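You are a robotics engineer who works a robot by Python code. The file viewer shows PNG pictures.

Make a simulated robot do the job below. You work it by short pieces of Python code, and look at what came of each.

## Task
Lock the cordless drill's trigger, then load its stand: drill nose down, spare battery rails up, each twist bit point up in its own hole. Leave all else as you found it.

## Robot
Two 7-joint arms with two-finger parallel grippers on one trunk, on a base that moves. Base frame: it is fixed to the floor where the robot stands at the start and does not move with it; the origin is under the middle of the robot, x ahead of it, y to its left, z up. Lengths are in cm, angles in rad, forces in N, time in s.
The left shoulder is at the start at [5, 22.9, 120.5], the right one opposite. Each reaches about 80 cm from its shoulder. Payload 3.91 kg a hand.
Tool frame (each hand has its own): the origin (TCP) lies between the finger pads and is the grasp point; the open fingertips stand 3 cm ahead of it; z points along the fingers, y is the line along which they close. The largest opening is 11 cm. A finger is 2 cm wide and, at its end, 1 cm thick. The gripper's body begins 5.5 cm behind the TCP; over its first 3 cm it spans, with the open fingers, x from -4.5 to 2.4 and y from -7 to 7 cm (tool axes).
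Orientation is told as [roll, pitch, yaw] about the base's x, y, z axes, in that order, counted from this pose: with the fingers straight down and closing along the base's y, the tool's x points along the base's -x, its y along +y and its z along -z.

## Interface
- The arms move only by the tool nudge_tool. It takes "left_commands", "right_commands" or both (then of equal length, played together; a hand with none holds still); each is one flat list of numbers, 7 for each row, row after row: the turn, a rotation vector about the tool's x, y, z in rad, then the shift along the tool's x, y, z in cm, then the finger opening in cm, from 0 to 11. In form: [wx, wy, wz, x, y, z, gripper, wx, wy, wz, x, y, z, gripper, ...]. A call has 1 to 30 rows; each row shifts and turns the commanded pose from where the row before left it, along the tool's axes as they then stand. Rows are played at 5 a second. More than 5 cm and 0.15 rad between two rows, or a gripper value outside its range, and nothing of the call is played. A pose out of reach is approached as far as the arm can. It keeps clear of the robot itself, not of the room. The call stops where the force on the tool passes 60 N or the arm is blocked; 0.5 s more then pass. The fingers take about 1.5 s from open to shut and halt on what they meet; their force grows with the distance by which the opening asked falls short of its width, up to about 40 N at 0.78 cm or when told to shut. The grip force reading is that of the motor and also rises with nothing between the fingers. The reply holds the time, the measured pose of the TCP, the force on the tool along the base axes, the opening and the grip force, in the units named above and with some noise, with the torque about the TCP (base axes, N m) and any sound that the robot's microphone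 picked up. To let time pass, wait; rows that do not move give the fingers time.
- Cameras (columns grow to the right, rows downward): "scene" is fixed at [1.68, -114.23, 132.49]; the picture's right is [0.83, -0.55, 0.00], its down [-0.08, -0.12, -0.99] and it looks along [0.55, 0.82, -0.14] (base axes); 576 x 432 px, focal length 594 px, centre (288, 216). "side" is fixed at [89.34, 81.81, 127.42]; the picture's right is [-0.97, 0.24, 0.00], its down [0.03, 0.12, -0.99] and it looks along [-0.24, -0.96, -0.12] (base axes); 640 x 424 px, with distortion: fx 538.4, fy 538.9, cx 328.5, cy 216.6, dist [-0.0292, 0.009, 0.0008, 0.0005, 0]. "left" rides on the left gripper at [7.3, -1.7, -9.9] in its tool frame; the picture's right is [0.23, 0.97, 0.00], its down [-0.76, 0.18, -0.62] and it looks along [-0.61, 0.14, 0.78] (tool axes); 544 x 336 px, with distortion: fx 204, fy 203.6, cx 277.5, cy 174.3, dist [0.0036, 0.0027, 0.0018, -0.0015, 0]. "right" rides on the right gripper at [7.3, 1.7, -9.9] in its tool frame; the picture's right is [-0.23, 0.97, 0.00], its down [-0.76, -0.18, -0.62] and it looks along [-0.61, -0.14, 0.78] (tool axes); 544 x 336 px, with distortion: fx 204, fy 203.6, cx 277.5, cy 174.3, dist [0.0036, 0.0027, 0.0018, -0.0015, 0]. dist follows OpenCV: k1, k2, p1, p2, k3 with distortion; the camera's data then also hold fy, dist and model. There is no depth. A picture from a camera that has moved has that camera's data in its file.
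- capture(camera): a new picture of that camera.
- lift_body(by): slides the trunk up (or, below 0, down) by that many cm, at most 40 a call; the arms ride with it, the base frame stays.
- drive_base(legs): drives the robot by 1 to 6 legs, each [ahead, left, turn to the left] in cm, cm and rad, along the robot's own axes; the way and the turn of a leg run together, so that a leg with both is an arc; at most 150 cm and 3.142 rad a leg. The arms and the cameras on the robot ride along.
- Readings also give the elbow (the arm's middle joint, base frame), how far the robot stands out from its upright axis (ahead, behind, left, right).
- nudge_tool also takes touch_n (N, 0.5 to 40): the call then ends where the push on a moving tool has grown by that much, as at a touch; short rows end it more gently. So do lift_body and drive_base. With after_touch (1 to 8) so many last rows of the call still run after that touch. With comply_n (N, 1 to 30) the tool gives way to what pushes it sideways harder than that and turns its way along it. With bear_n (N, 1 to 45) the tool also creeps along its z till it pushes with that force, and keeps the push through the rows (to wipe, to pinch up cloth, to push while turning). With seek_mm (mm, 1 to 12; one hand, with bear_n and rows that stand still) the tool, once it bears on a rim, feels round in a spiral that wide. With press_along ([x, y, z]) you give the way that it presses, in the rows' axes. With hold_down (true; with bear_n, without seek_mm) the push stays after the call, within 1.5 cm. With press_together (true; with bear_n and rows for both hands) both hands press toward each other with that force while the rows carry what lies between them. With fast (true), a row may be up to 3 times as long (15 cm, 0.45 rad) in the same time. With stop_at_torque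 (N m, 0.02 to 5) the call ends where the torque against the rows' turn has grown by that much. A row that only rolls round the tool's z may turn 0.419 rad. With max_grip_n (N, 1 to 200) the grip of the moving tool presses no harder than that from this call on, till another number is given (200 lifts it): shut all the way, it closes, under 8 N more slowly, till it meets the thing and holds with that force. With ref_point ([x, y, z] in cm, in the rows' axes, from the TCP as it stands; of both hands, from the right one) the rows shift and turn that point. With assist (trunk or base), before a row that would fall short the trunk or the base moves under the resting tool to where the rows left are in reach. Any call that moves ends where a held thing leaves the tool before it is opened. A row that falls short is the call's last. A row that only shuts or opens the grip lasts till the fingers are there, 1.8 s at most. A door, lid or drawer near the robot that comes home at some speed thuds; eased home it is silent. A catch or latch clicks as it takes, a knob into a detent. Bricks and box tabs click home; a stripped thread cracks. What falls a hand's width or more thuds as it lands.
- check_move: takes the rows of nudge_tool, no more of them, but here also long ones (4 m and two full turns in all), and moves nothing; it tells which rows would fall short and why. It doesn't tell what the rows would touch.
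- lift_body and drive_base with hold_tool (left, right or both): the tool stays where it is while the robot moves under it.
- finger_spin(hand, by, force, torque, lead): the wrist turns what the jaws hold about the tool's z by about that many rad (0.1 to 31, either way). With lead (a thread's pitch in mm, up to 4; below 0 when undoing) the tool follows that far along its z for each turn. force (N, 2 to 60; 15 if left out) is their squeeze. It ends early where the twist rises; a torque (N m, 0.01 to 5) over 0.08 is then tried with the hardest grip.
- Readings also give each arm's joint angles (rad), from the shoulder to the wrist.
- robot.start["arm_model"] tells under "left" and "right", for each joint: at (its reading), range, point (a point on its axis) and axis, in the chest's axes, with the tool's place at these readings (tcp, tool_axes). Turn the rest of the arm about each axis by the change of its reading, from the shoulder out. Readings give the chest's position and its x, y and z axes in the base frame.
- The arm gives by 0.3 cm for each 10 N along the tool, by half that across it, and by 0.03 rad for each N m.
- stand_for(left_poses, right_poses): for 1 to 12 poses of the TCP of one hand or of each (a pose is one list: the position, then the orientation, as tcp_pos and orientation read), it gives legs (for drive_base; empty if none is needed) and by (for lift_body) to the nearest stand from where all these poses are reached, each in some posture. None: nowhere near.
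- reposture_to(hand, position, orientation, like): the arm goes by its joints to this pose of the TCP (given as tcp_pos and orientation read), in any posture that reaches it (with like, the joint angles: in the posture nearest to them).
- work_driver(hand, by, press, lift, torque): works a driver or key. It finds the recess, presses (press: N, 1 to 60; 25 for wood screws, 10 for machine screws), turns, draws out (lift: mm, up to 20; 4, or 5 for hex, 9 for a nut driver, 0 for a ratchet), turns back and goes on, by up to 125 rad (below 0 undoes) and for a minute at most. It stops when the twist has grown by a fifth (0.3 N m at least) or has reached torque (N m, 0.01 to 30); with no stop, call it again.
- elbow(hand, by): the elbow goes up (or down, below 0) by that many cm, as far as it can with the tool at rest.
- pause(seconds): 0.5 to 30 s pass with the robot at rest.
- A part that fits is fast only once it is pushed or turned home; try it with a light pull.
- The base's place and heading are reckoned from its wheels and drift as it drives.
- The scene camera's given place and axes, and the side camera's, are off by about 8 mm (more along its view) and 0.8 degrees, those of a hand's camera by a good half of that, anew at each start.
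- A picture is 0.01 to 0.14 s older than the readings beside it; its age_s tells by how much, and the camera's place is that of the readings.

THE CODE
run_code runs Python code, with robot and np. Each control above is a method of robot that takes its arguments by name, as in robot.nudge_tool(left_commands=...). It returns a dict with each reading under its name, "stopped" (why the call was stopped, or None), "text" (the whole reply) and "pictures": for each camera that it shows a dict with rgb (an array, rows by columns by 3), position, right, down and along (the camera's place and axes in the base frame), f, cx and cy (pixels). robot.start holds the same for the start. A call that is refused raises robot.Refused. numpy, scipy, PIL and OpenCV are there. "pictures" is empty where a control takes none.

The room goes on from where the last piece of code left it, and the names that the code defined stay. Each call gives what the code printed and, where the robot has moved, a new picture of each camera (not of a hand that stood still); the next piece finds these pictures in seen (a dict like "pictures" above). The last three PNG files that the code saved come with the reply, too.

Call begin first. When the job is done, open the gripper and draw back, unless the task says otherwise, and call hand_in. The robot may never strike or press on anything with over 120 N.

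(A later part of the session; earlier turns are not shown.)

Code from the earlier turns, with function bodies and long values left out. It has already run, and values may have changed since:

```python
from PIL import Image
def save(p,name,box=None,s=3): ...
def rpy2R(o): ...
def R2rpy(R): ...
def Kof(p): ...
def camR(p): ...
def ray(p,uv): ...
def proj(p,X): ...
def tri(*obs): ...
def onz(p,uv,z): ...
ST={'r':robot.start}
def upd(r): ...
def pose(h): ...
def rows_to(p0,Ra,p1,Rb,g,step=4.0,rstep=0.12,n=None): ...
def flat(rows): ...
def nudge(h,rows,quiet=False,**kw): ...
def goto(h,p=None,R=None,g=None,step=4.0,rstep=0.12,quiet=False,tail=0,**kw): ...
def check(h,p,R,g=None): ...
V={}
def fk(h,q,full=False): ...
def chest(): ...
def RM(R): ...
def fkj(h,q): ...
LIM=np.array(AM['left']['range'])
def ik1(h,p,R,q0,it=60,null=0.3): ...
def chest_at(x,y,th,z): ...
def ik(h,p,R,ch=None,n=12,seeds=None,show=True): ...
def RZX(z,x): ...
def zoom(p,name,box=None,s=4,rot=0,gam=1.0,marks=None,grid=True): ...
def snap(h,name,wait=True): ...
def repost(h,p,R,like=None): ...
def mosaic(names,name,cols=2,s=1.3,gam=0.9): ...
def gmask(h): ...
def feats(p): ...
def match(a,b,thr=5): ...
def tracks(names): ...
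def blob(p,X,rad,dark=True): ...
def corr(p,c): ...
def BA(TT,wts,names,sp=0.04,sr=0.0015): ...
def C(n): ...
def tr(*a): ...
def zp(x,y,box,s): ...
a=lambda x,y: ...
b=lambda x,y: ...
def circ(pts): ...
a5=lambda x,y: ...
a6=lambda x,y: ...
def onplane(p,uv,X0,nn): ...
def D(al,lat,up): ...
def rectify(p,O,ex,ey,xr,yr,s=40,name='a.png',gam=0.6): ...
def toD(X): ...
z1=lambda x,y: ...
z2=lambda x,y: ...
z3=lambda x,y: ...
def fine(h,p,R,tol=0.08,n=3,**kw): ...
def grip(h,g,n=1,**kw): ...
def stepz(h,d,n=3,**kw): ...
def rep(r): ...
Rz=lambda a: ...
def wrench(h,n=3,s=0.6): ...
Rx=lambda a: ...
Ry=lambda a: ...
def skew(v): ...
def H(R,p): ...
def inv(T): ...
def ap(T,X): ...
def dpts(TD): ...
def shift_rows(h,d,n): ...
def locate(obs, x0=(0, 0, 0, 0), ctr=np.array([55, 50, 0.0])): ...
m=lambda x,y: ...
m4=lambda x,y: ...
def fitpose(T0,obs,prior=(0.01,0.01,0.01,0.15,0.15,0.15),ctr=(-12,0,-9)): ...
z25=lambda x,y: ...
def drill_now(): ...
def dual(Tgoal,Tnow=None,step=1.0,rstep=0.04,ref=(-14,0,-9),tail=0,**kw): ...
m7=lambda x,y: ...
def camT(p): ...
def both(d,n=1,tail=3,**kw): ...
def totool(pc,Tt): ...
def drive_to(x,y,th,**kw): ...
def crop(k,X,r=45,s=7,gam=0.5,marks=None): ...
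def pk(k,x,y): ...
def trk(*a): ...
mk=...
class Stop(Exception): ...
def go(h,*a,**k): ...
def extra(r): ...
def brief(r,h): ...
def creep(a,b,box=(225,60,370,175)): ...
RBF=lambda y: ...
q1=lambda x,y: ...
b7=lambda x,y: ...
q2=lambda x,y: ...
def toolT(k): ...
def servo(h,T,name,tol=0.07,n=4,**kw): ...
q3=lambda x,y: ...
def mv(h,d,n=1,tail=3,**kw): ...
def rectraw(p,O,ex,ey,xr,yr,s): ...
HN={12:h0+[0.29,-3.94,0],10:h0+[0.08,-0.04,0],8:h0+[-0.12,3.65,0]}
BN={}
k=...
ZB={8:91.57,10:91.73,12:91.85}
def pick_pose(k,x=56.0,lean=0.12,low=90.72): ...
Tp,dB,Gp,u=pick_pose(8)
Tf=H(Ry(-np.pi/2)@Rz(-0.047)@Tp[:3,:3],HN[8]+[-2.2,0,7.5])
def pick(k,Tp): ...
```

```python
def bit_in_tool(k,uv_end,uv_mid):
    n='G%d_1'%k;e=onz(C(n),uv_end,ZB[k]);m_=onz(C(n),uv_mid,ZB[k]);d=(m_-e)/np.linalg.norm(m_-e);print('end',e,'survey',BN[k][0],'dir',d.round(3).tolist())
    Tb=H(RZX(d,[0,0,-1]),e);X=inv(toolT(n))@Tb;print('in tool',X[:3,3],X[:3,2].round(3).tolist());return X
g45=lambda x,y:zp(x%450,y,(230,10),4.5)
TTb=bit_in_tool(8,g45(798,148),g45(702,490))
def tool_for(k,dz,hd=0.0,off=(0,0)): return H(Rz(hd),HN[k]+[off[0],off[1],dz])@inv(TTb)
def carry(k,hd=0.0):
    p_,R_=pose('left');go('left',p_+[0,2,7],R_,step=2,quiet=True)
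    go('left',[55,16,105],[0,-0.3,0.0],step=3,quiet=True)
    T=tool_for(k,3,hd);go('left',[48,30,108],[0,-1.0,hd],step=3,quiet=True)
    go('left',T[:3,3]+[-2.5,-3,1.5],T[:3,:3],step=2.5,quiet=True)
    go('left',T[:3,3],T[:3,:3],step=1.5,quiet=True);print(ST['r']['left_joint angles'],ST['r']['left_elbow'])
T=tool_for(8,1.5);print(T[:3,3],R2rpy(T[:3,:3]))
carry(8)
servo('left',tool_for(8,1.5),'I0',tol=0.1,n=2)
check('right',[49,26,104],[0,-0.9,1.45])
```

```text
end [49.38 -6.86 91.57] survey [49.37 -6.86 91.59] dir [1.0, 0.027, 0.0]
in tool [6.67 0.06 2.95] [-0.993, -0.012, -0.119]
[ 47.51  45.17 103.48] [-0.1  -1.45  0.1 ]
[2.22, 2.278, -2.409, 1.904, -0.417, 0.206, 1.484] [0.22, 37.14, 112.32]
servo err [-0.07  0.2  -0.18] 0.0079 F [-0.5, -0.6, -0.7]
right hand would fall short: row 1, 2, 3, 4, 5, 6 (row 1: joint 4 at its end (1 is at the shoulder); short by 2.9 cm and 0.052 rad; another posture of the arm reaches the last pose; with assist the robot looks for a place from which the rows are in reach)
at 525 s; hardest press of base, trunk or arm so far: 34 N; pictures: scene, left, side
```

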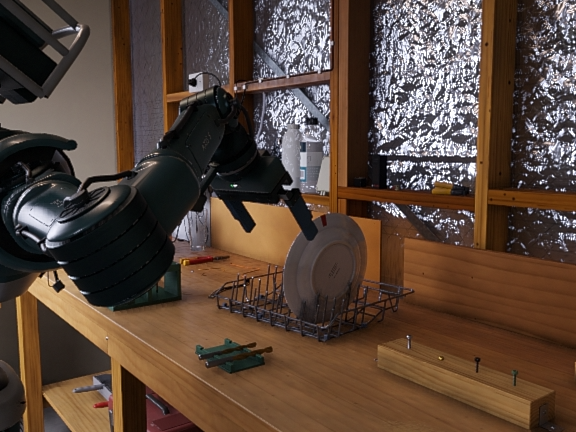

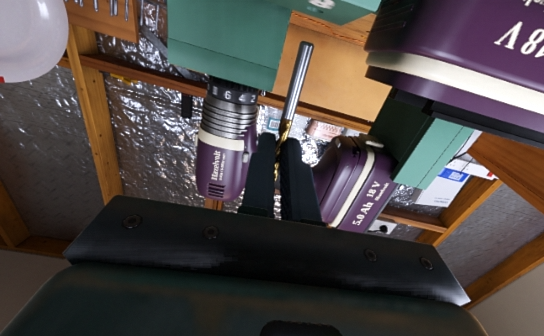

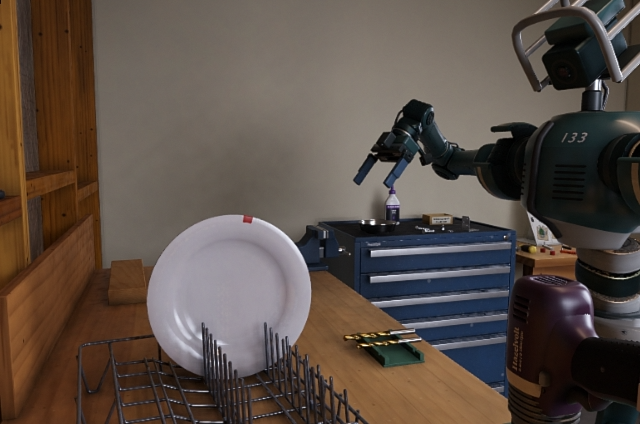

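```python
r=upd(robot.elbow(hand='left',by=10));brief(r,'left');print(r['left_joint angles'],r['left_elbow'])
RV=[0,-0.9,1.5]
go('right',[56,-32,114],[0,-0.7,0.6],quiet=True,g=8)
go('right',[53,0,108],[0,-0.85,1.2],quiet=True)
go('right',[50,24,105],RV,quiet=True)
go('right',[49.3,33.5,104],RV,step=2,touch_n=4);print(ST['r']['right_joint angles'],ST['r']['right_elbow'])
servo('left',tool_for(8,0.6),'I0',tol=0.07,n=3)
snap('right','J0')
def bitT(n):return toolT(n)@TTb
Tb=bitT('I0');mk=[HN[8],HN[10],HN[12],Tb[:3,3],ap(Tb,[0,0,4.25]),ap(Tb,[0,0,11.5])]
Image.fromarray(crop('J0',HN[8]+[0,0,2],60,9,0.7,marks=mk)).save('a.png')
zoom(V['I0'],'b.png',(250,0,370,110),9,gam=0.7,marks=proj(C('I0'),mk));
```

```text
left t 527.5 pos [47.36, 45.38, 103.53] ori [-0.137, -1.456, 0.131] F [0.1, -1.0, 0.0] T [0.01, 0.02, -0.04] w 0.65 gf 40.2 stop None []
[1.82, 2.005, -2.389, 1.847, 1.061, 0.422, 0.202] [3.02, 41.48, 121.15]
right t 535.8 pos [49.85, 27.34, 104.66] ori [0.003, -0.9, 1.497] F [0.4, 0.8, -0.1] T [-0.01, 0.04, -0.03] w 7.98 gf 0.0 stop None ['right hand out of reach, approached as far as the arm can: row 3 (row 3: joint 2 at its end (1 is at the shoulder); short by 2.1 cm and 0.0 rad)']
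right t 535.8 pos [49.85, 27.34, 104.66] ori [0.003, -0.9, 1.497] F [0.4, 0.8, -0.1] T [-0.01, 0.04, -0.03] w 7.98 gf 0.0 stop None ['right hand out of reach, approached as far as the arm can: row 3 (row 3: joint 2 at its end (1 is at the shoulder); short by 2.1 cm and 0.0 rad)']
Traceback (most recent call last):
  File "code96", line 7, in <module>
    go('right',[49.3,33.5,104],RV,step=2,touch_n=4);print(ST['r']['right_joint angles'],ST['r']['right_elbow'])
    ~~^^^^^^^^^^^^^^^^^^^^^^^^^^^^^^^^^^^^^^^^^^^^^
  File "code67", line 6, in go
    brief(r,h);raise Stop(r['stopped'] or 'short')
               ^^^^^^^^^^^^^^^^^^^^^^^^^^^^^^^^^^^
Stop: short
at 536 s; hardest press of base, trunk or arm so far: 34 N; pictures: scene, right, side
```

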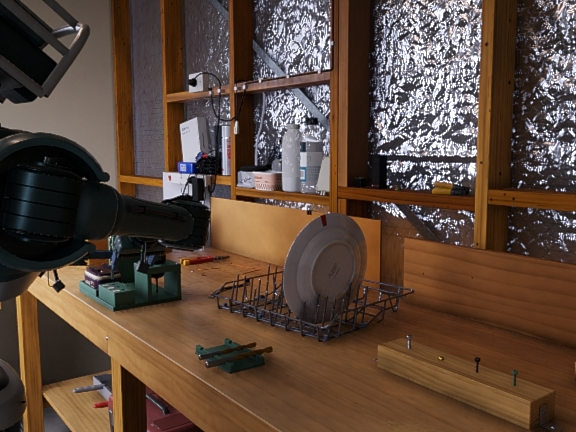

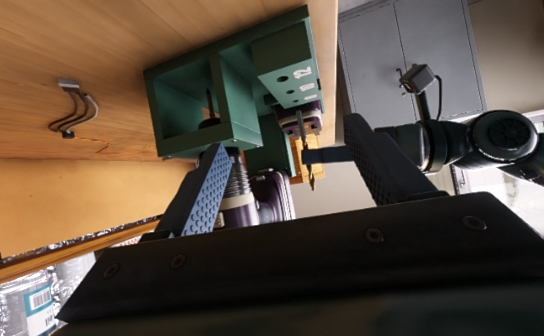

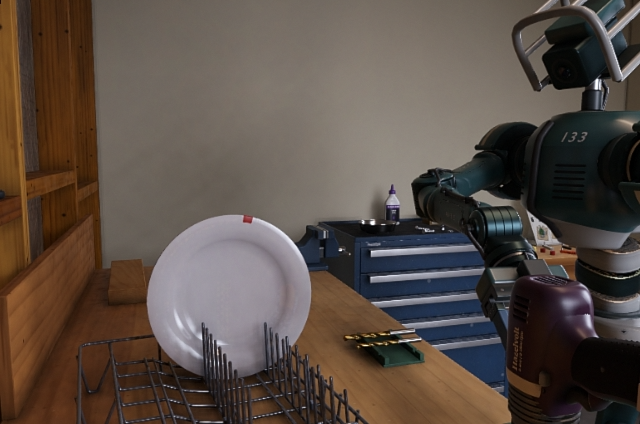

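```python
def bitT(n):return toolT(n)@TTb
def look(k,L):
    snap('right','J0');Tb=bitT('I0');print('shank end - hole',Tb[:3,3]-HN[k],'axis',Tb[:3,2].round(3).tolist())
    mk=[HN[8],HN[10],HN[12],Tb[:3,3],ap(Tb,[0,0,4.25]),ap(Tb,[0,0,L])]
    Image.fromarray(crop('J0',HN[k]+[0,0,4.5],50,11,0.6,marks=mk)).save('a.png')
    zoom(V['I0'],'b.png',(250,0,370,110),9,gam=0.7,marks=proj(C('I0'),mk))
servo('left',tool_for(8,0.6),'I0',tol=0.07,n=3)
look(8,11.5)
```

```text
servo err [-0.01  0.01  0.05] 0.0053 F [0.9, 1.2, 0.0]
shank end - hole [-0.01  0.05  0.65] axis [-0.0, -0.005, 1.0]
at 539 s; hardest press of base, trunk or arm so far: 34 N; pictures: scene, left, side, a.png, b.png
```

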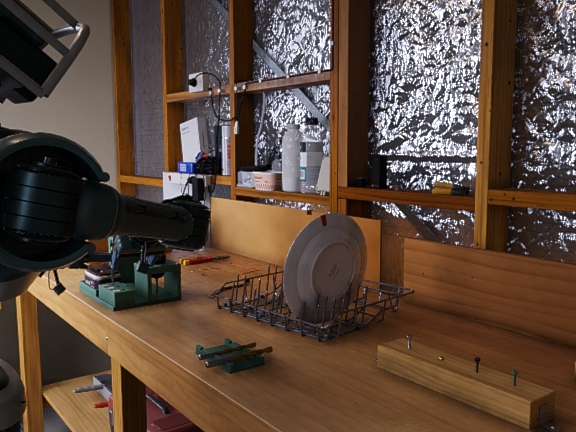

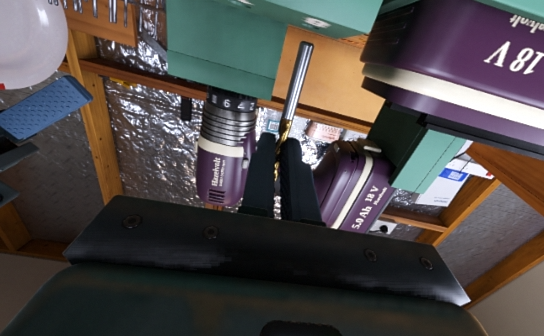

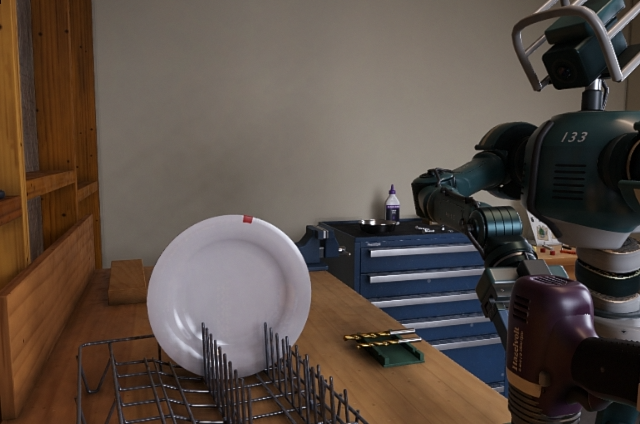

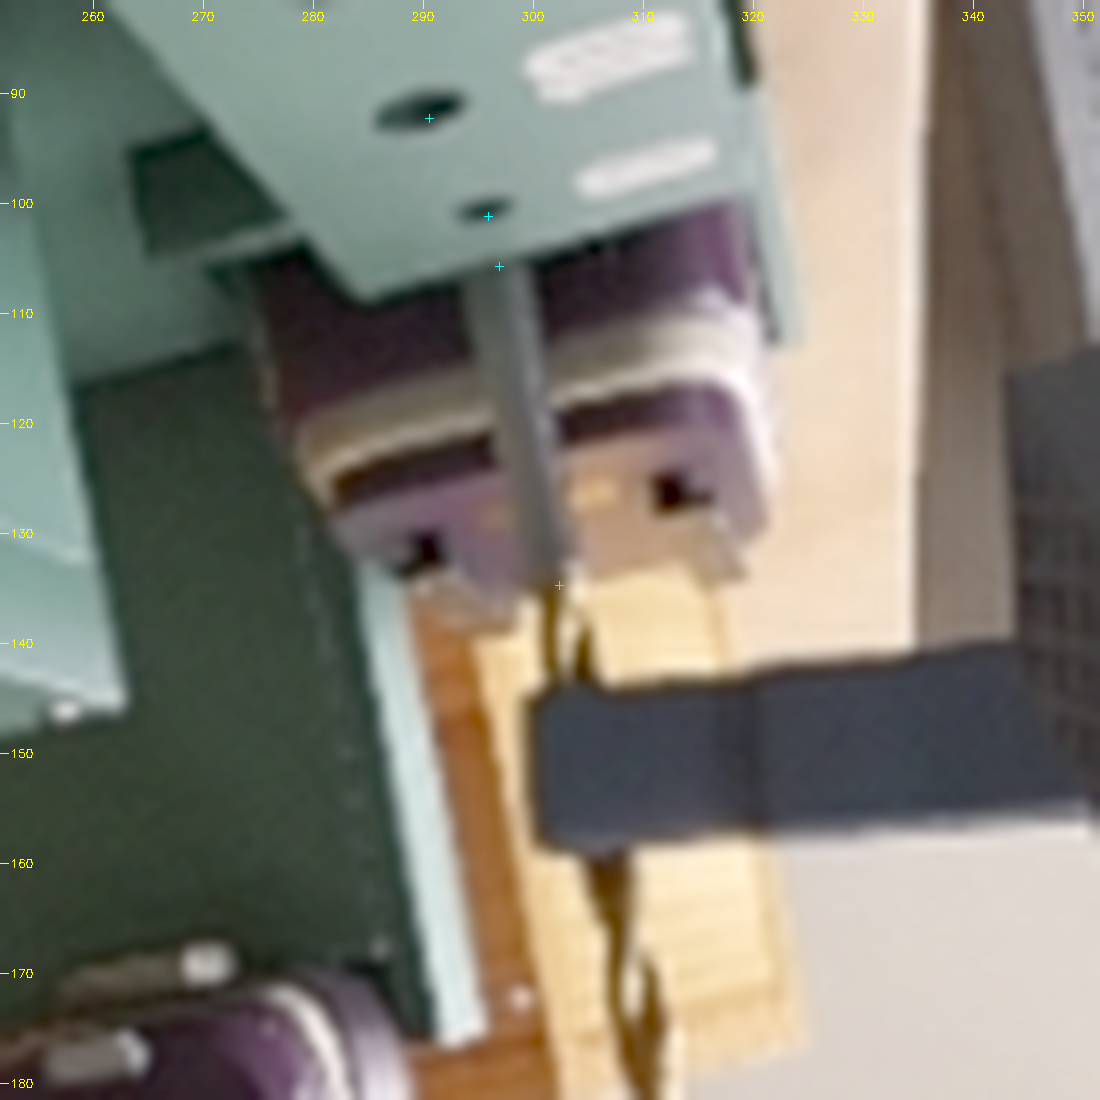

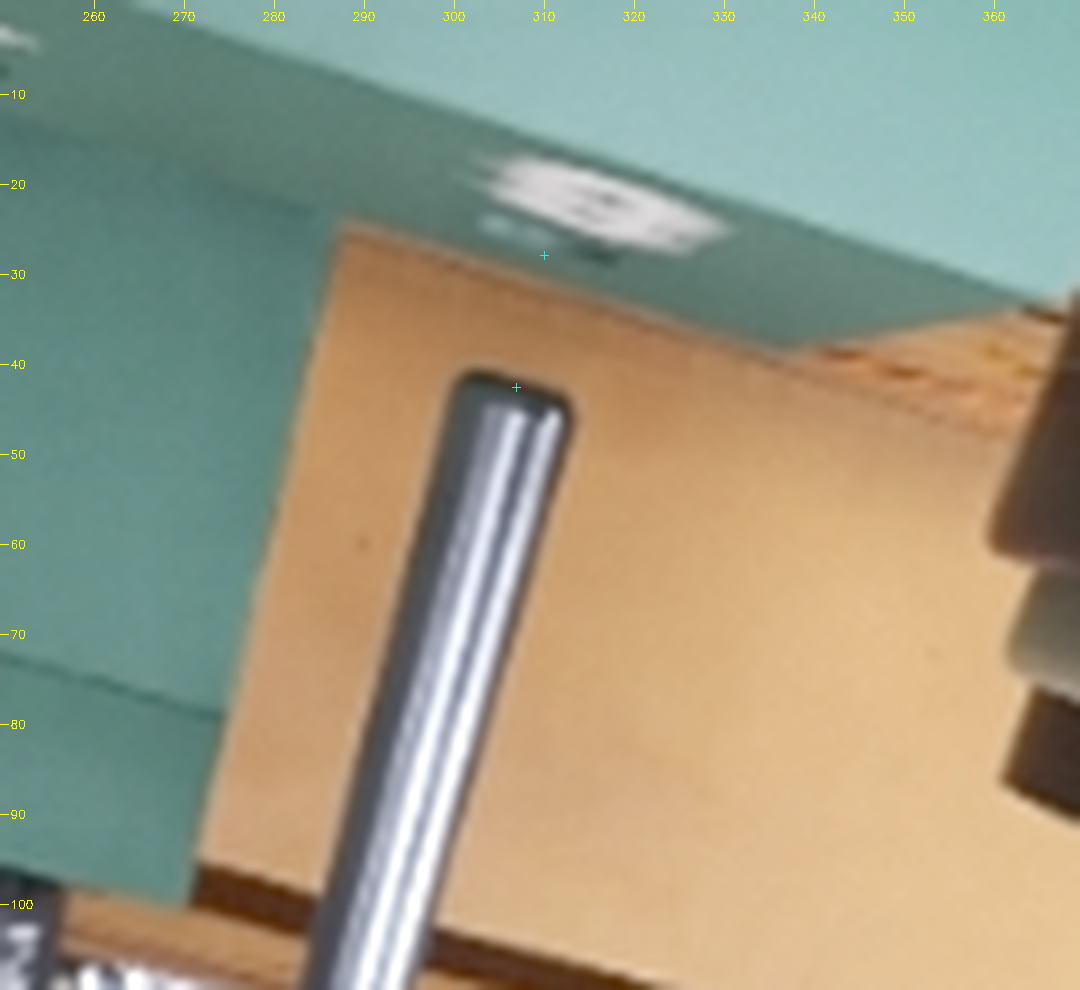

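```python
import inspect
print(pose('left'))
print(TTb)
```

```text
(array([ 47.47,  45.34, 102.75]), array([[-0.12, -0.  ,  0.99],
       [-0.01,  1.  ,  0.  ],
       [-0.99, -0.01, -0.12]]))
[[-0.12 -0.01 -0.99  6.67]
 [-0.    1.   -0.01  0.06]
 [ 0.99 -0.   -0.12  2.95]
 [ 0.    0.    0.    1.  ]]
at 539 s; hardest press of base, trunk or arm so far: 34 N; pictures: none, as the robot has not moved
```

```python
F0,T0=wrench('left');print(F0,T0)
r=mv('left',[0,0,-1.4],n=7,tail=3,touch_n=3);brief(r,'left')
snap('left','I0');look(8,11.7)
```

```text
[0.63 0.43 0.13] [ 0.    0.01 -0.01]
left t 543.3 pos [47.57, 45.09, 101.1] ori [-0.04, -1.453, 0.039] F [-0.4, 0.7, -0.4] T [0.07, 0.02, 0.02] w 0.65 gf 39.8 stop None []
left t 543.3 pos [47.57, 45.09, 101.1] ori [-0.04, -1.453, 0.039] F [-0.4, 0.7, -0.4] T [0.07, 0.02, 0.02] w 0.65 gf 39.8 stop None []
shank end - hole [ 0.1   0.05 -0.8 ] axis [0.001, -0.007, 1.0]
at 545 s; hardest press of base, trunk or arm so far: 34 N; pictures: scene, left, side, a.png, b.png
```

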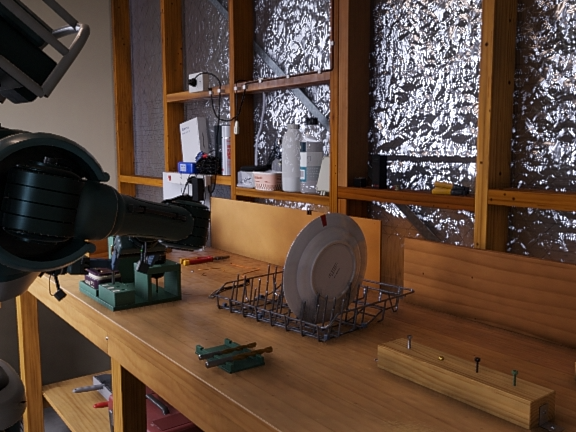

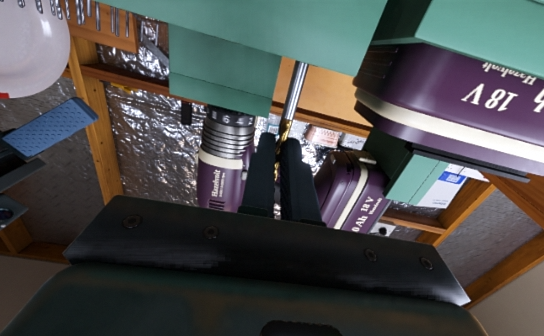

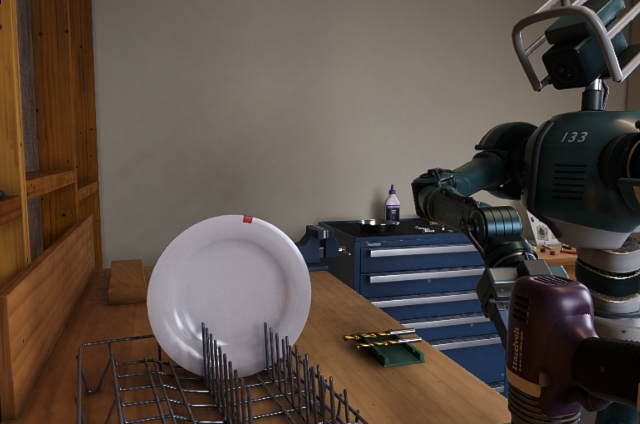

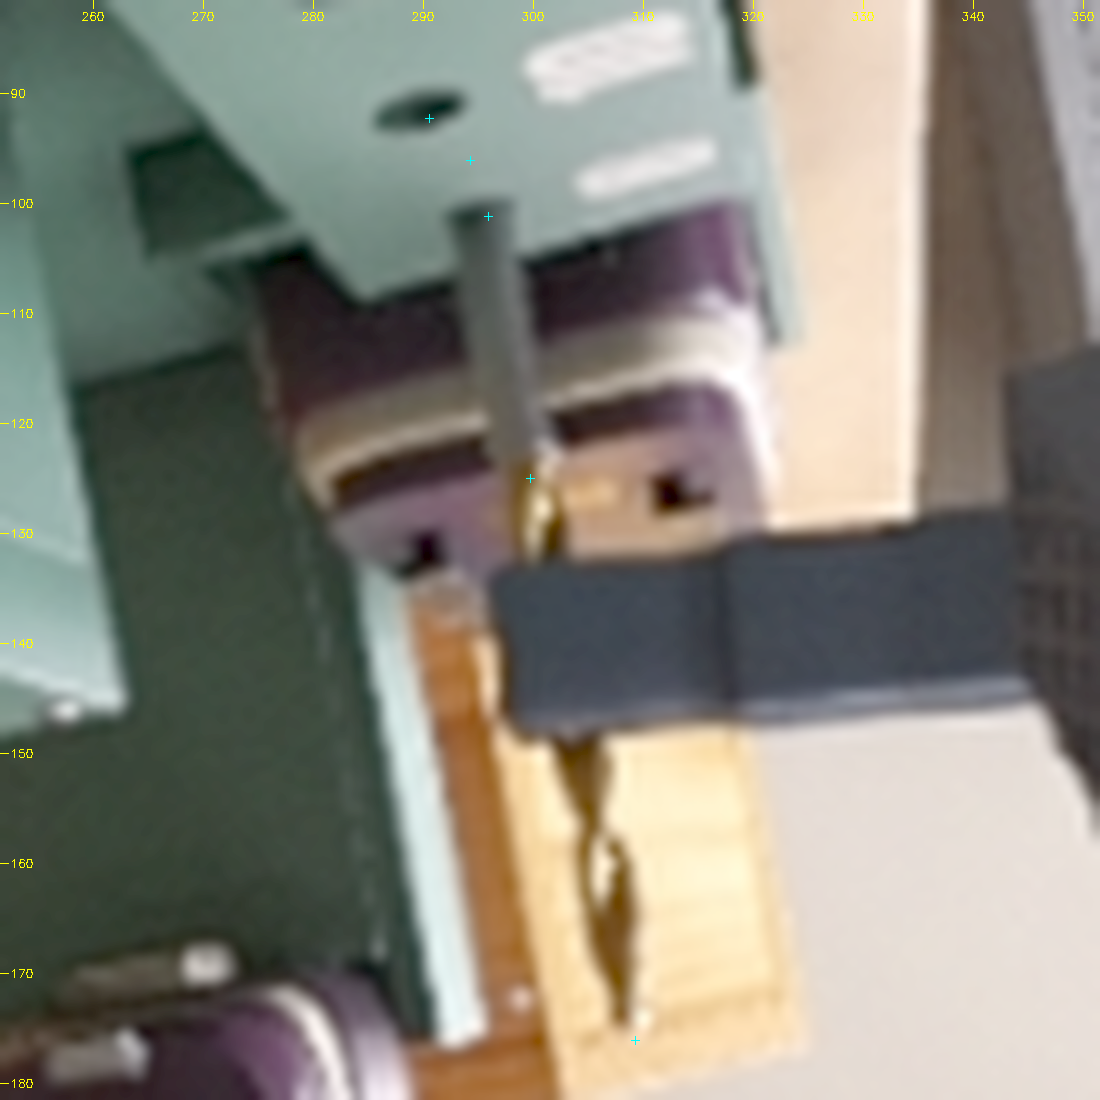

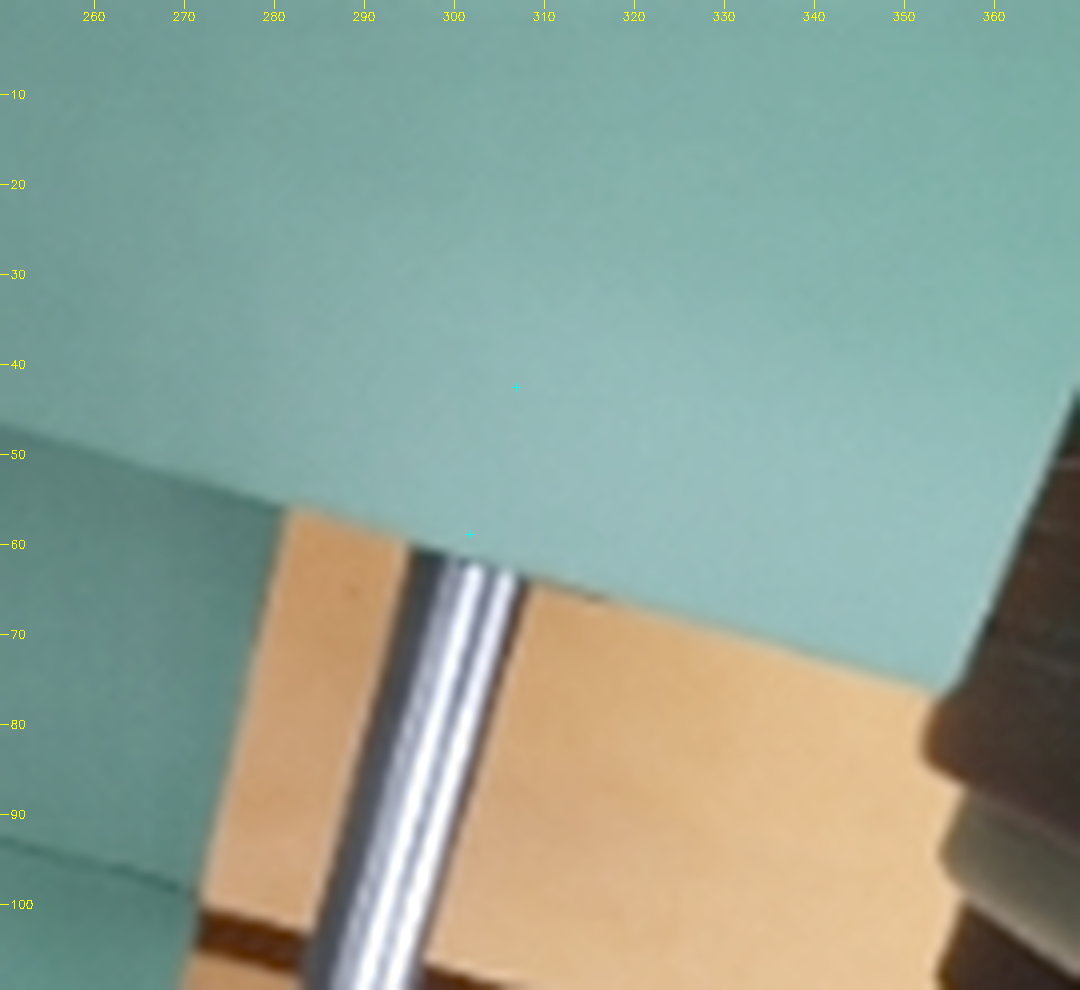

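```python
r=mv('left',[-0.05,0,-2.2],n=8,tail=3,touch_n=4);brief(r,'left')
snap('left','I0');print(bitT('I0')[:3,3]-HN[8])
if not r['stopped']:
    r=mv('left',[0,0,-1.0],n=8,tail=3,touch_n=3);brief(r,'left')
    snap('left','I0')
look(8,11.7)
```

```text
left t 547.0 pos [47.39, 45.14, 99.13] ori [-0.059, -1.457, 0.064] F [1.3, 2.2, 0.3] T [0.12, -0.1, 0.05] w 0.65 gf 39.8 stop None []
left t 547.0 pos [47.39, 45.14, 99.13] ori [-0.059, -1.457, 0.064] F [1.3, 2.2, 0.3] T [0.12, -0.1, 0.05] w 0.65 gf 39.8 stop None []
[ 0.11 -0.04 -2.89]
left t 549.6 pos [47.47, 45.07, 98.42] ori [-0.061, -1.454, 0.066] F [1.2, 2.4, 0.3] T [0.14, -0.04, 0.08] w 0.65 gf 40.1 stop stopped in row 6 (left hand): the force on the tool changed by as much as was asked; the commanded pose now lies on the row's line, as far along as the tool got ["stopped in row 6 (left hand): the force on the tool changed by as much as was asked; the commanded pose now lies on the row's line, as far along as the tool got"]
left t 549.6 pos [47.47, 45.07, 98.42] ori [-0.061, -1.454, 0.066] F [1.2, 2.4, 0.3] T [0.14, -0.04, 0.08] w 0.65 gf 40.1 stop stopped in row 6 (left hand): the force on the tool changed by as much as was asked; the commanded pose now lies on the row's line, as far along as the tool got ["stopped in row 6 (left hand): the force on the tool changed by as much as was asked; the commanded pose now lies on the row's line, as far along as the tool got"]
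shank end - hole [-0.02 -0.2  -3.48] axis [-0.003, -0.004, 1.0]
at 551 s; hardest press of base, trunk or arm so far: 34 N; pictures: scene, left, side, a.png, b.png
```

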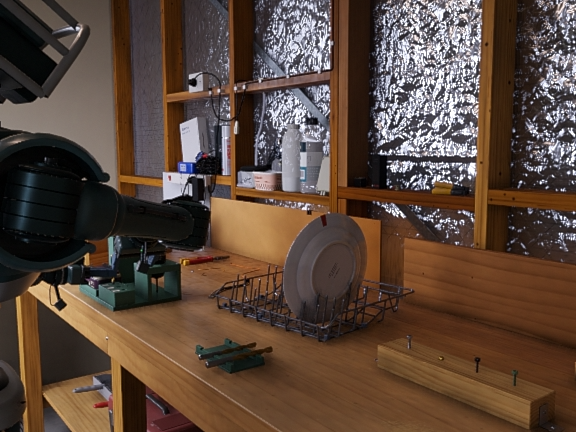

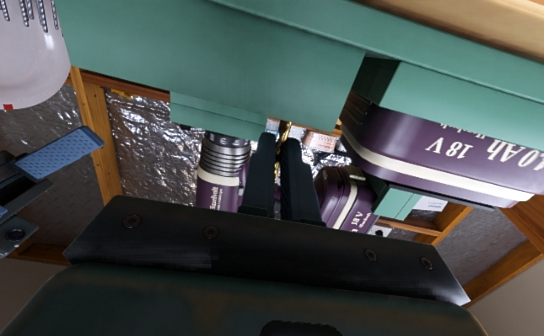

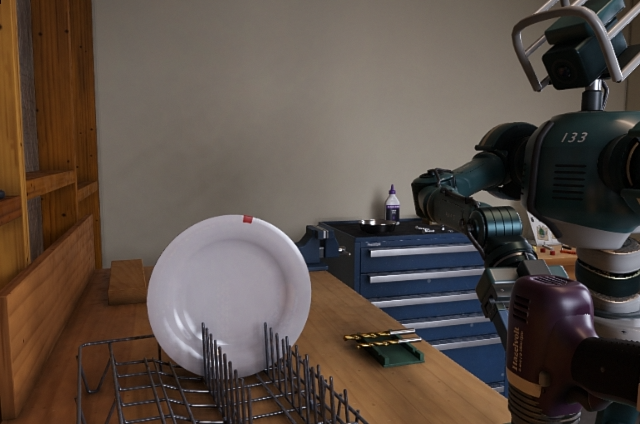

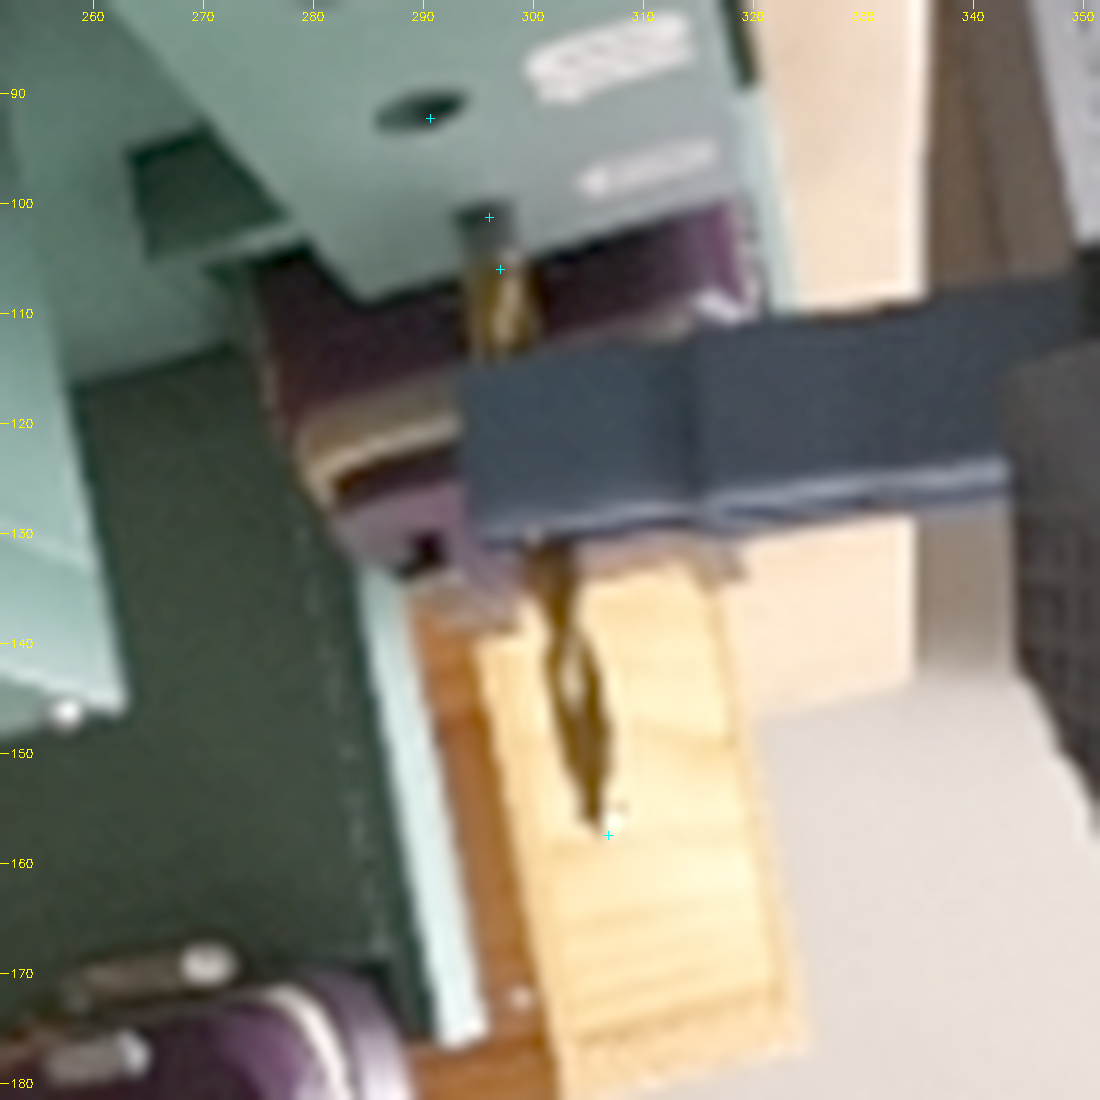

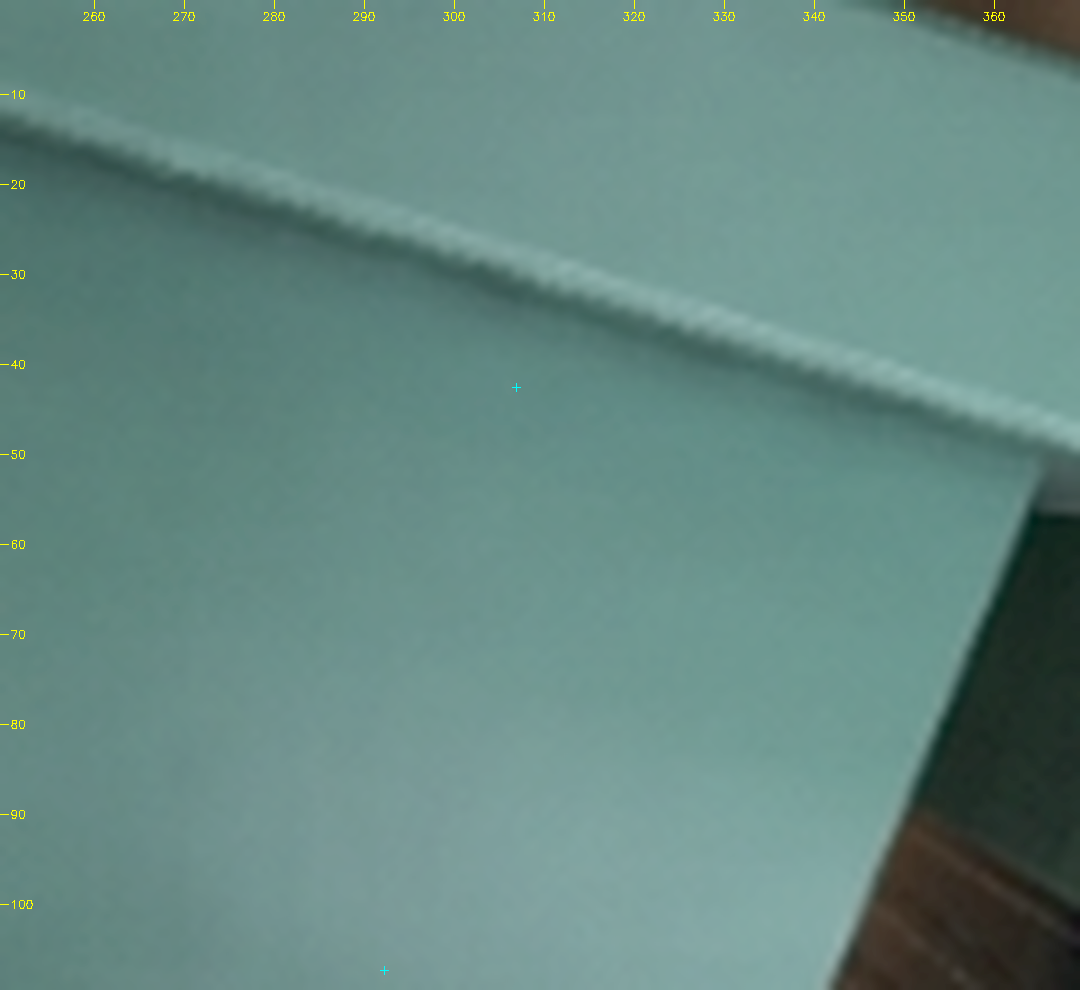

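```python
grip('left',1.2);r=grip('left',2.4,n=2);brief(r,'left')
snap('right','J1')
r=mv('left',[-3.0,0,0.5],n=5,tail=1,touch_n=4);brief(r,'left')
go('left',pose('left')[0]+[-1.5,0,6],step=1.5,quiet=True)
snap('right','J2');snap('left','I1')
Image.fromarray(np.hstack([crop(n,HN[8]+[0,0,3.5],50,7,0.6) for n in ['J0','J1','J2']])).save('a.png')
print(pose('left')[0])
```

```text
left t 551.3 pos [47.34, 44.99, 98.58] ori [-0.062, -1.456, 0.067] F [-0.5, 0.7, -1.4] T [0.02, 0.01, -0.01] w 1.26 gf 0.1 stop None []
left t 552.2 pos [47.35, 45.01, 98.58] ori [-0.064, -1.455, 0.071] F [-1.0, 0.7, -0.3] T [-0.01, -0.02, 0.02] w 2.46 gf 0.1 stop None []
left t 552.2 pos [47.35, 45.01, 98.58] ori [-0.064, -1.455, 0.071] F [-1.0, 0.7, -0.3] T [-0.01, -0.02, 0.02] w 2.46 gf 0.1 stop None []
left t 554.5 pos [44.4, 45.19, 99.23] ori [-0.065, -1.452, 0.071] F [-0.2, 0.2, 0.1] T [-0.03, -0.01, 0.0] w 2.46 gf 0.1 stop None []
left t 554.5 pos [44.4, 45.19, 99.23] ori [-0.065, -1.452, 0.071] F [-0.2, 0.2, 0.1] T [-0.03, -0.01, 0.0] w 2.46 gf 0.1 stop None []
[ 42.91  45.13 105.13]
at 558 s; hardest press of base, trunk or arm so far: 34 N; pictures: scene, left, side
```

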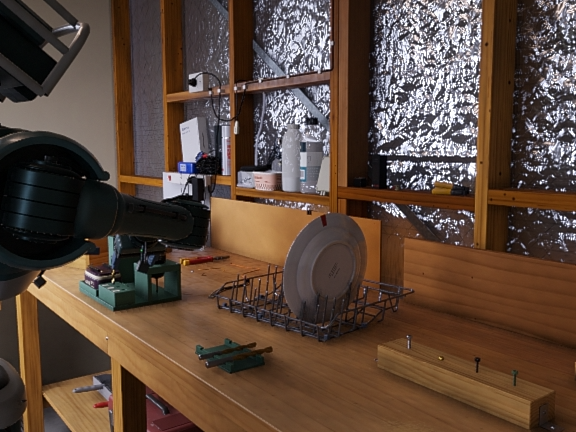

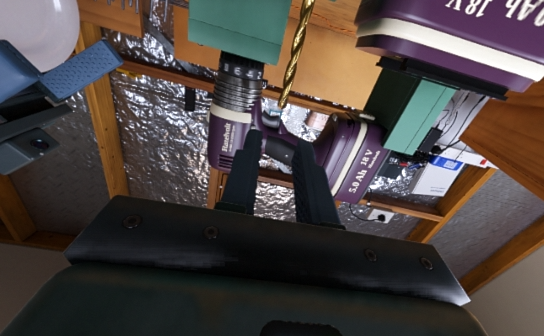

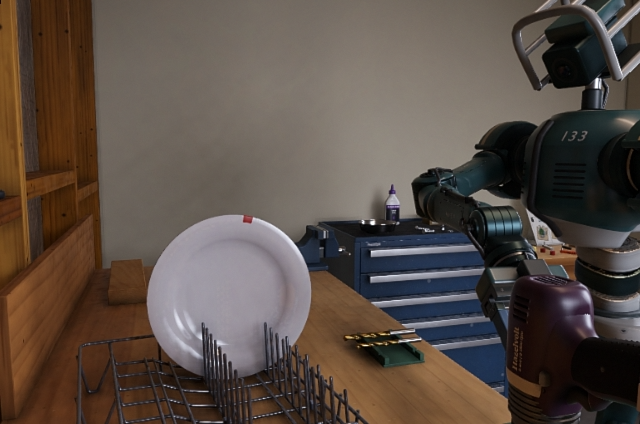

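```python
Image.fromarray(crop('J2',HN[8]+[0,0,3.5],50,9,0.6)).save('c.png')
PR_side=pose('right');qR_side=list(ST['r']['right_joint angles']);print(PR_side[0],R2rpy(PR_side[1]),qR_side,ST['r']['left_joint angles'],ST['r']['left_elbow'])
go('right',[50,24,106],[0,-0.9,1.5],step=2,quiet=True)
go('right',[53,0,108],[0,-0.85,1.2],step=3,quiet=True)
go('right',[56,-32,114],[0,-0.7,0.6],step=3,quiet=True)
print(pose('right')[0],pose('left')[0])
```

```text
[ 49.85  27.33 104.68] [ 0.  -0.9  1.5] [1.33, -0.41, -1.6, 1.002, 1.395, -0.609, -0.054] [1.368, 2.047, -2.114, 1.95, 1.203, 0.592, 0.131] [1.54, 41.09, 127.07]
[ 56.03 -32.25 114.19] [ 42.91  45.14 105.12]
at 564 s; hardest press of base, trunk or arm so far: 34 N; pictures: scene, right, side, c.png
```

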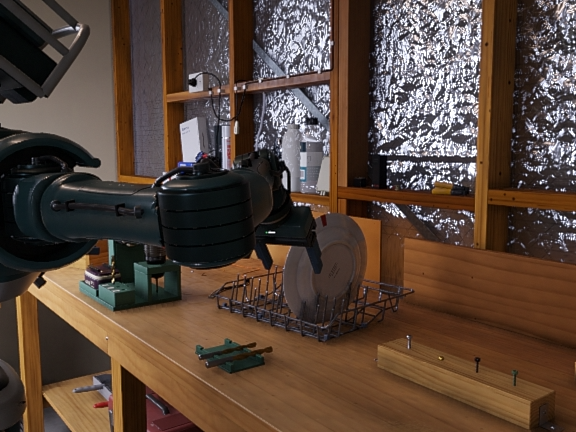

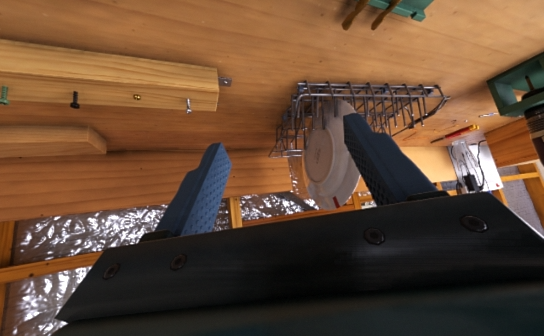

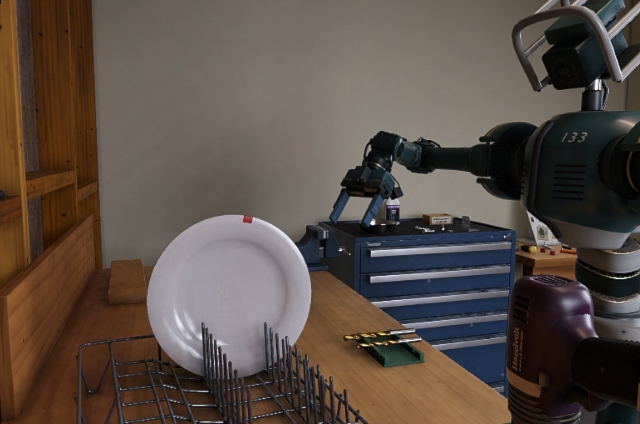

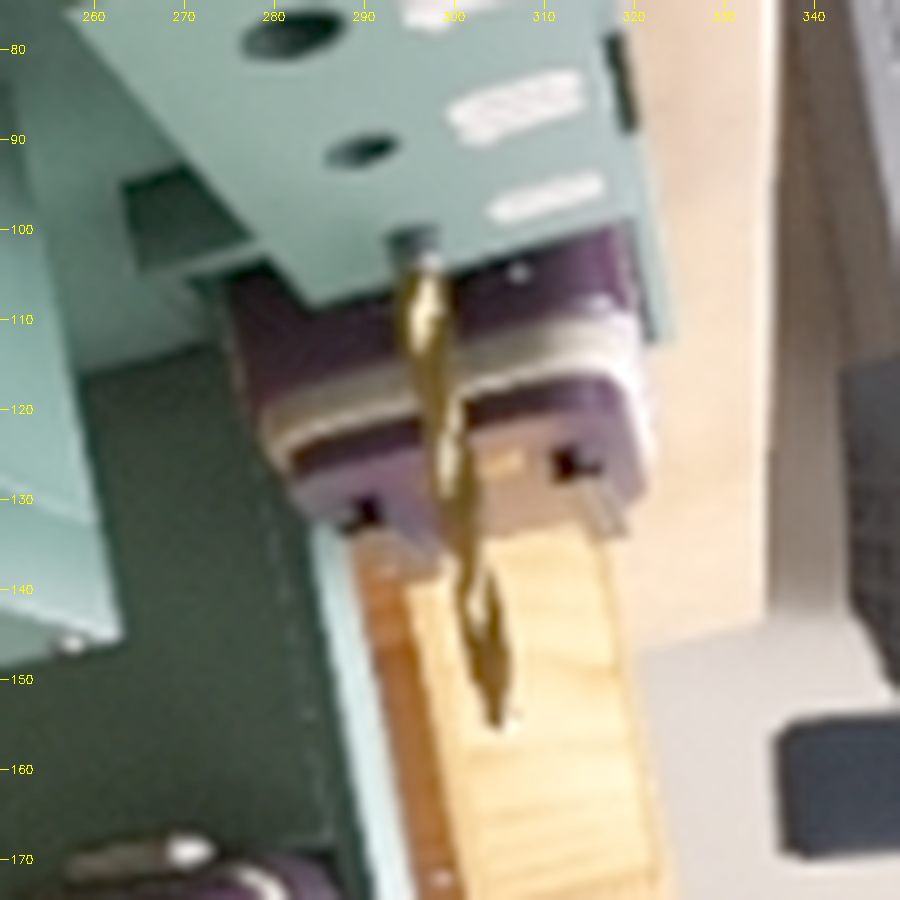

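```python
go('left',[45,38,109],[0,-1.25,0],step=2.5,quiet=True)
go('left',[49,29,109],[0,-0.95,0],step=3,quiet=True)
go('left',[55,16,106],[0,-0.3,0],step=3,quiet=True)
k=10
Tp,dB,Gp,u=pick_pose(k);print(Tp[:3,3],u)
go('left',Tp[:3,3]+[0,0,6],Tp[:3,:3],g=3.0,step=3,quiet=True)
servo('left',H(Tp[:3,:3],Tp[:3,3]+[0,0,2.2]),'B3',tol=0.1,n=2)
mk=[BN[10][0],BN[10][1],BN[12][0],BN[12][1],Gp]
zoom(V['B3'],'a.png',(200,0,370,230),4.5,gam=0.7,marks=proj(C('B3'),mk))
print(ST['r']['left_joint angles'],ST['r']['left_elbow'])
```

```text
left t 568.0 pos [50.47, 25.77, 108.07] ori [-0.009, -0.793, 0.005] F [0.0, -0.8, 0.4] T [-0.03, 0.01, 0.0] w 2.46 gf 0.0 stop None ['left hand out of reach, approached as far as the arm can: row 2 (row 2: joint 2, 5 at its end (1 is at the shoulder); short by 1.3 cm and 0.052 rad)']
Traceback (most recent call last):
  File "code103", line 4, in <module>
    go('left',[55,16,106],[0,-0.3,0],step=3,quiet=True)
    ~~^^^^^^^^^^^^^^^^^^^^^^^^^^^^^^^^^^^^^^^^^^^^^^^^^
  File "code67", line 6, in go
    brief(r,h);raise Stop(r['stopped'] or 'short')
               ^^^^^^^^^^^^^^^^^^^^^^^^^^^^^^^^^^^
Stop: short
at 568 s; hardest press of base, trunk or arm so far: 34 N; pictures: scene, left, side
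```

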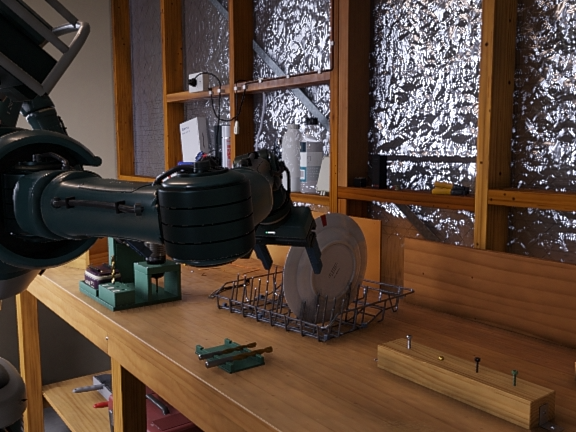

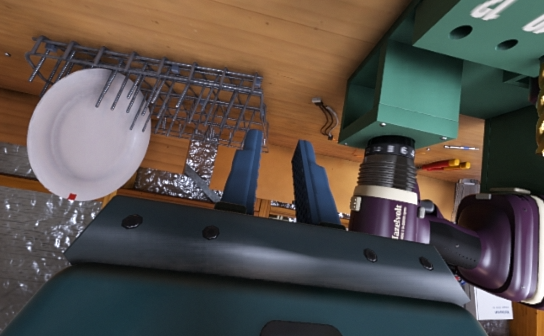

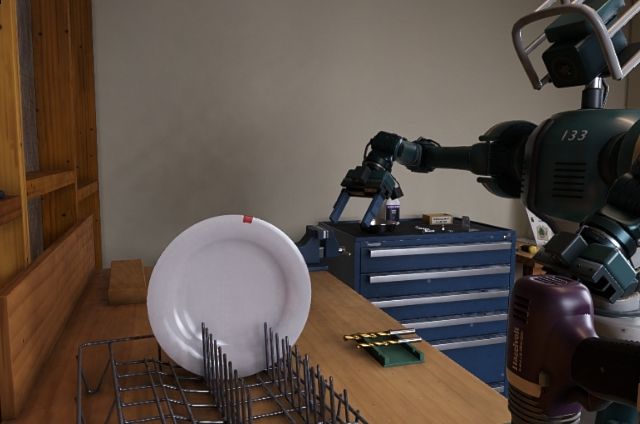

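```python
print(ST['r']['left_joint angles'],ST['r']['left_elbow'])
for j in robot.start['arm_model']['left']['joints'] if 'joints' in robot.start['arm_model']['left'] else []: print(j['range'])
print(robot.start['arm_model']['left'].keys() if hasattr(robot.start['arm_model']['left'],'keys') else robot.start['arm_model']['left'])
print(check('left',[55,16,106],[0,-0.3,0]))
```

```text
[-0.367, 2.555, -0.333, 2.423, 2.882, 0.501, -0.464] [25.49, 31.18, 148.8]
dict_keys(['at', 'range', 'point', 'axis', 'slides', 'tcp', 'tool_axes'])
left hand would fall short: row 1, 2 (row 1: joint 2, 5 at its end (1 is at the shoulder); short by 5.4 cm and 0.244 rad; another posture of the arm reaches the last pose; with assist the robot looks for a place from which the rows are in reach)
{'stopped': None, 'text': 'left hand would fall short: row 1, 2 (row 1: joint 2, 5 at its end (1 is at the shoulder); short by 5.4 cm and 0.244 rad; another posture of the arm reaches the last pose; with assist the robot looks for a place from which the rows are in reach)', 'left hand would fall short': 'row 1, 2 (row 1: joint 2, 5 at its end (1 is at the shoulder); short by 5.4 cm and 0.244 rad; another posture of the arm reaches the last pose; with assist the robot looks for a place from which the rows are in reach)', 'pictures': {}}
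at 568 s; hardest press of base, trunk or arm so far: 34 N; pictures: scene, side
```

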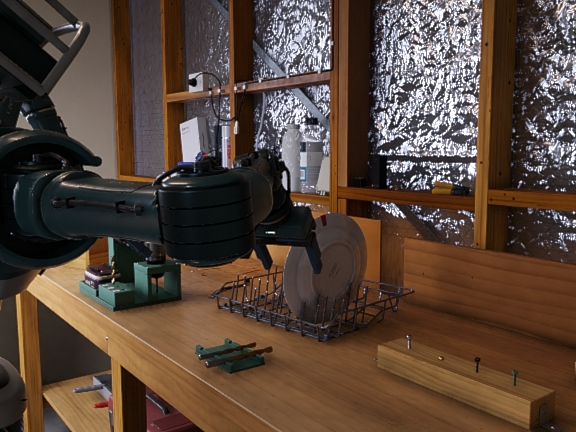

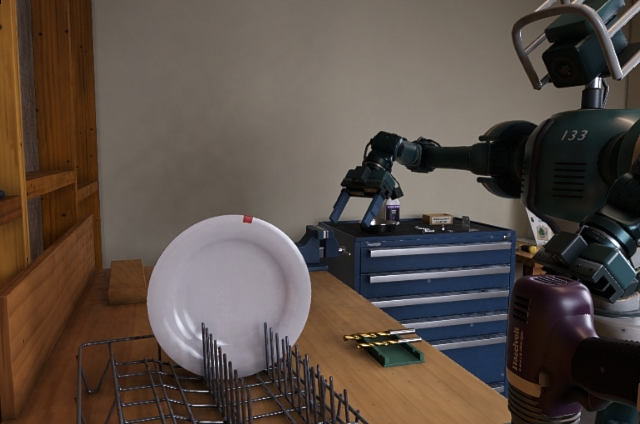

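```python
r=upd(robot.elbow(hand='left',by=-14));brief(r,'left');print(r['left_joint angles'],r['left_elbow'])
check('left',[55,16,106],[0,-0.3,0]);
ik('left',[55,16,106],[0,-0.3,0]);
Tp,dB,Gp,u=pick_pose(10);ik('left',Tp[:3,3],Tp[:3,:3]);print(LIM.T)
```

```text
left t 568.6 pos [50.39, 25.82, 108.1] ori [-0.008, -0.796, 0.0] F [0.1, -0.4, -0.4] T [0.01, 0.01, -0.02] w 2.46 gf 0.0 stop None ['left hand out of reach, approached as far as the arm can: row 1']
[-0.367, 2.553, -0.333, 2.424, 2.88, 0.501, -0.466] [25.49, 31.18, 148.8]
left hand would fall short: row 1, 2 (row 1: joint 2, 5 at its end (1 is at the shoulder); short by 5.4 cm and 0.244 rad; another posture of the arm reaches the last pose; with assist the robot looks for a place from which the rows are in reach)
  q [ 1.56  1.05 -1.6   2.09 -1.85  1.38 -2.12] m 0.42 elbow [ 31.  40. 125.] wrist [ 49.  16. 124.]
  q [ 1.34  1.04 -1.35  2.09  1.23 -1.48  0.99] m 0.42 elbow [ 31.  40. 122.] wrist [ 49.  16. 124.]
  q [-0.84  2.34  0.61  2.09  1.54 -0.87  1.11] m 0.23 elbow [ 32.  36. 139.] wrist [ 49.  16. 124.]
  q [ 1.39  0.09 -1.74  1.3  -1.58  1.39 -1.93] m 0.49 elbow [ 46.  15. 120.] wrist [ 59. -11. 113.]
  q [ 1.23  0.1  -1.51  1.3   1.35 -1.55  1.19] m 0.46 elbow [ 45.  16. 115.] wrist [ 59. -11. 113.]
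[[-1.15 -0.4  -2.57  0.03 -2.86 -2.01 -3.  ]
 [ 2.97  2.57  2.57  2.51  2.86  2.01  3.  ]]
at 569 s; hardest press of base, trunk or arm so far: 34 N; pictures: scene, side
```

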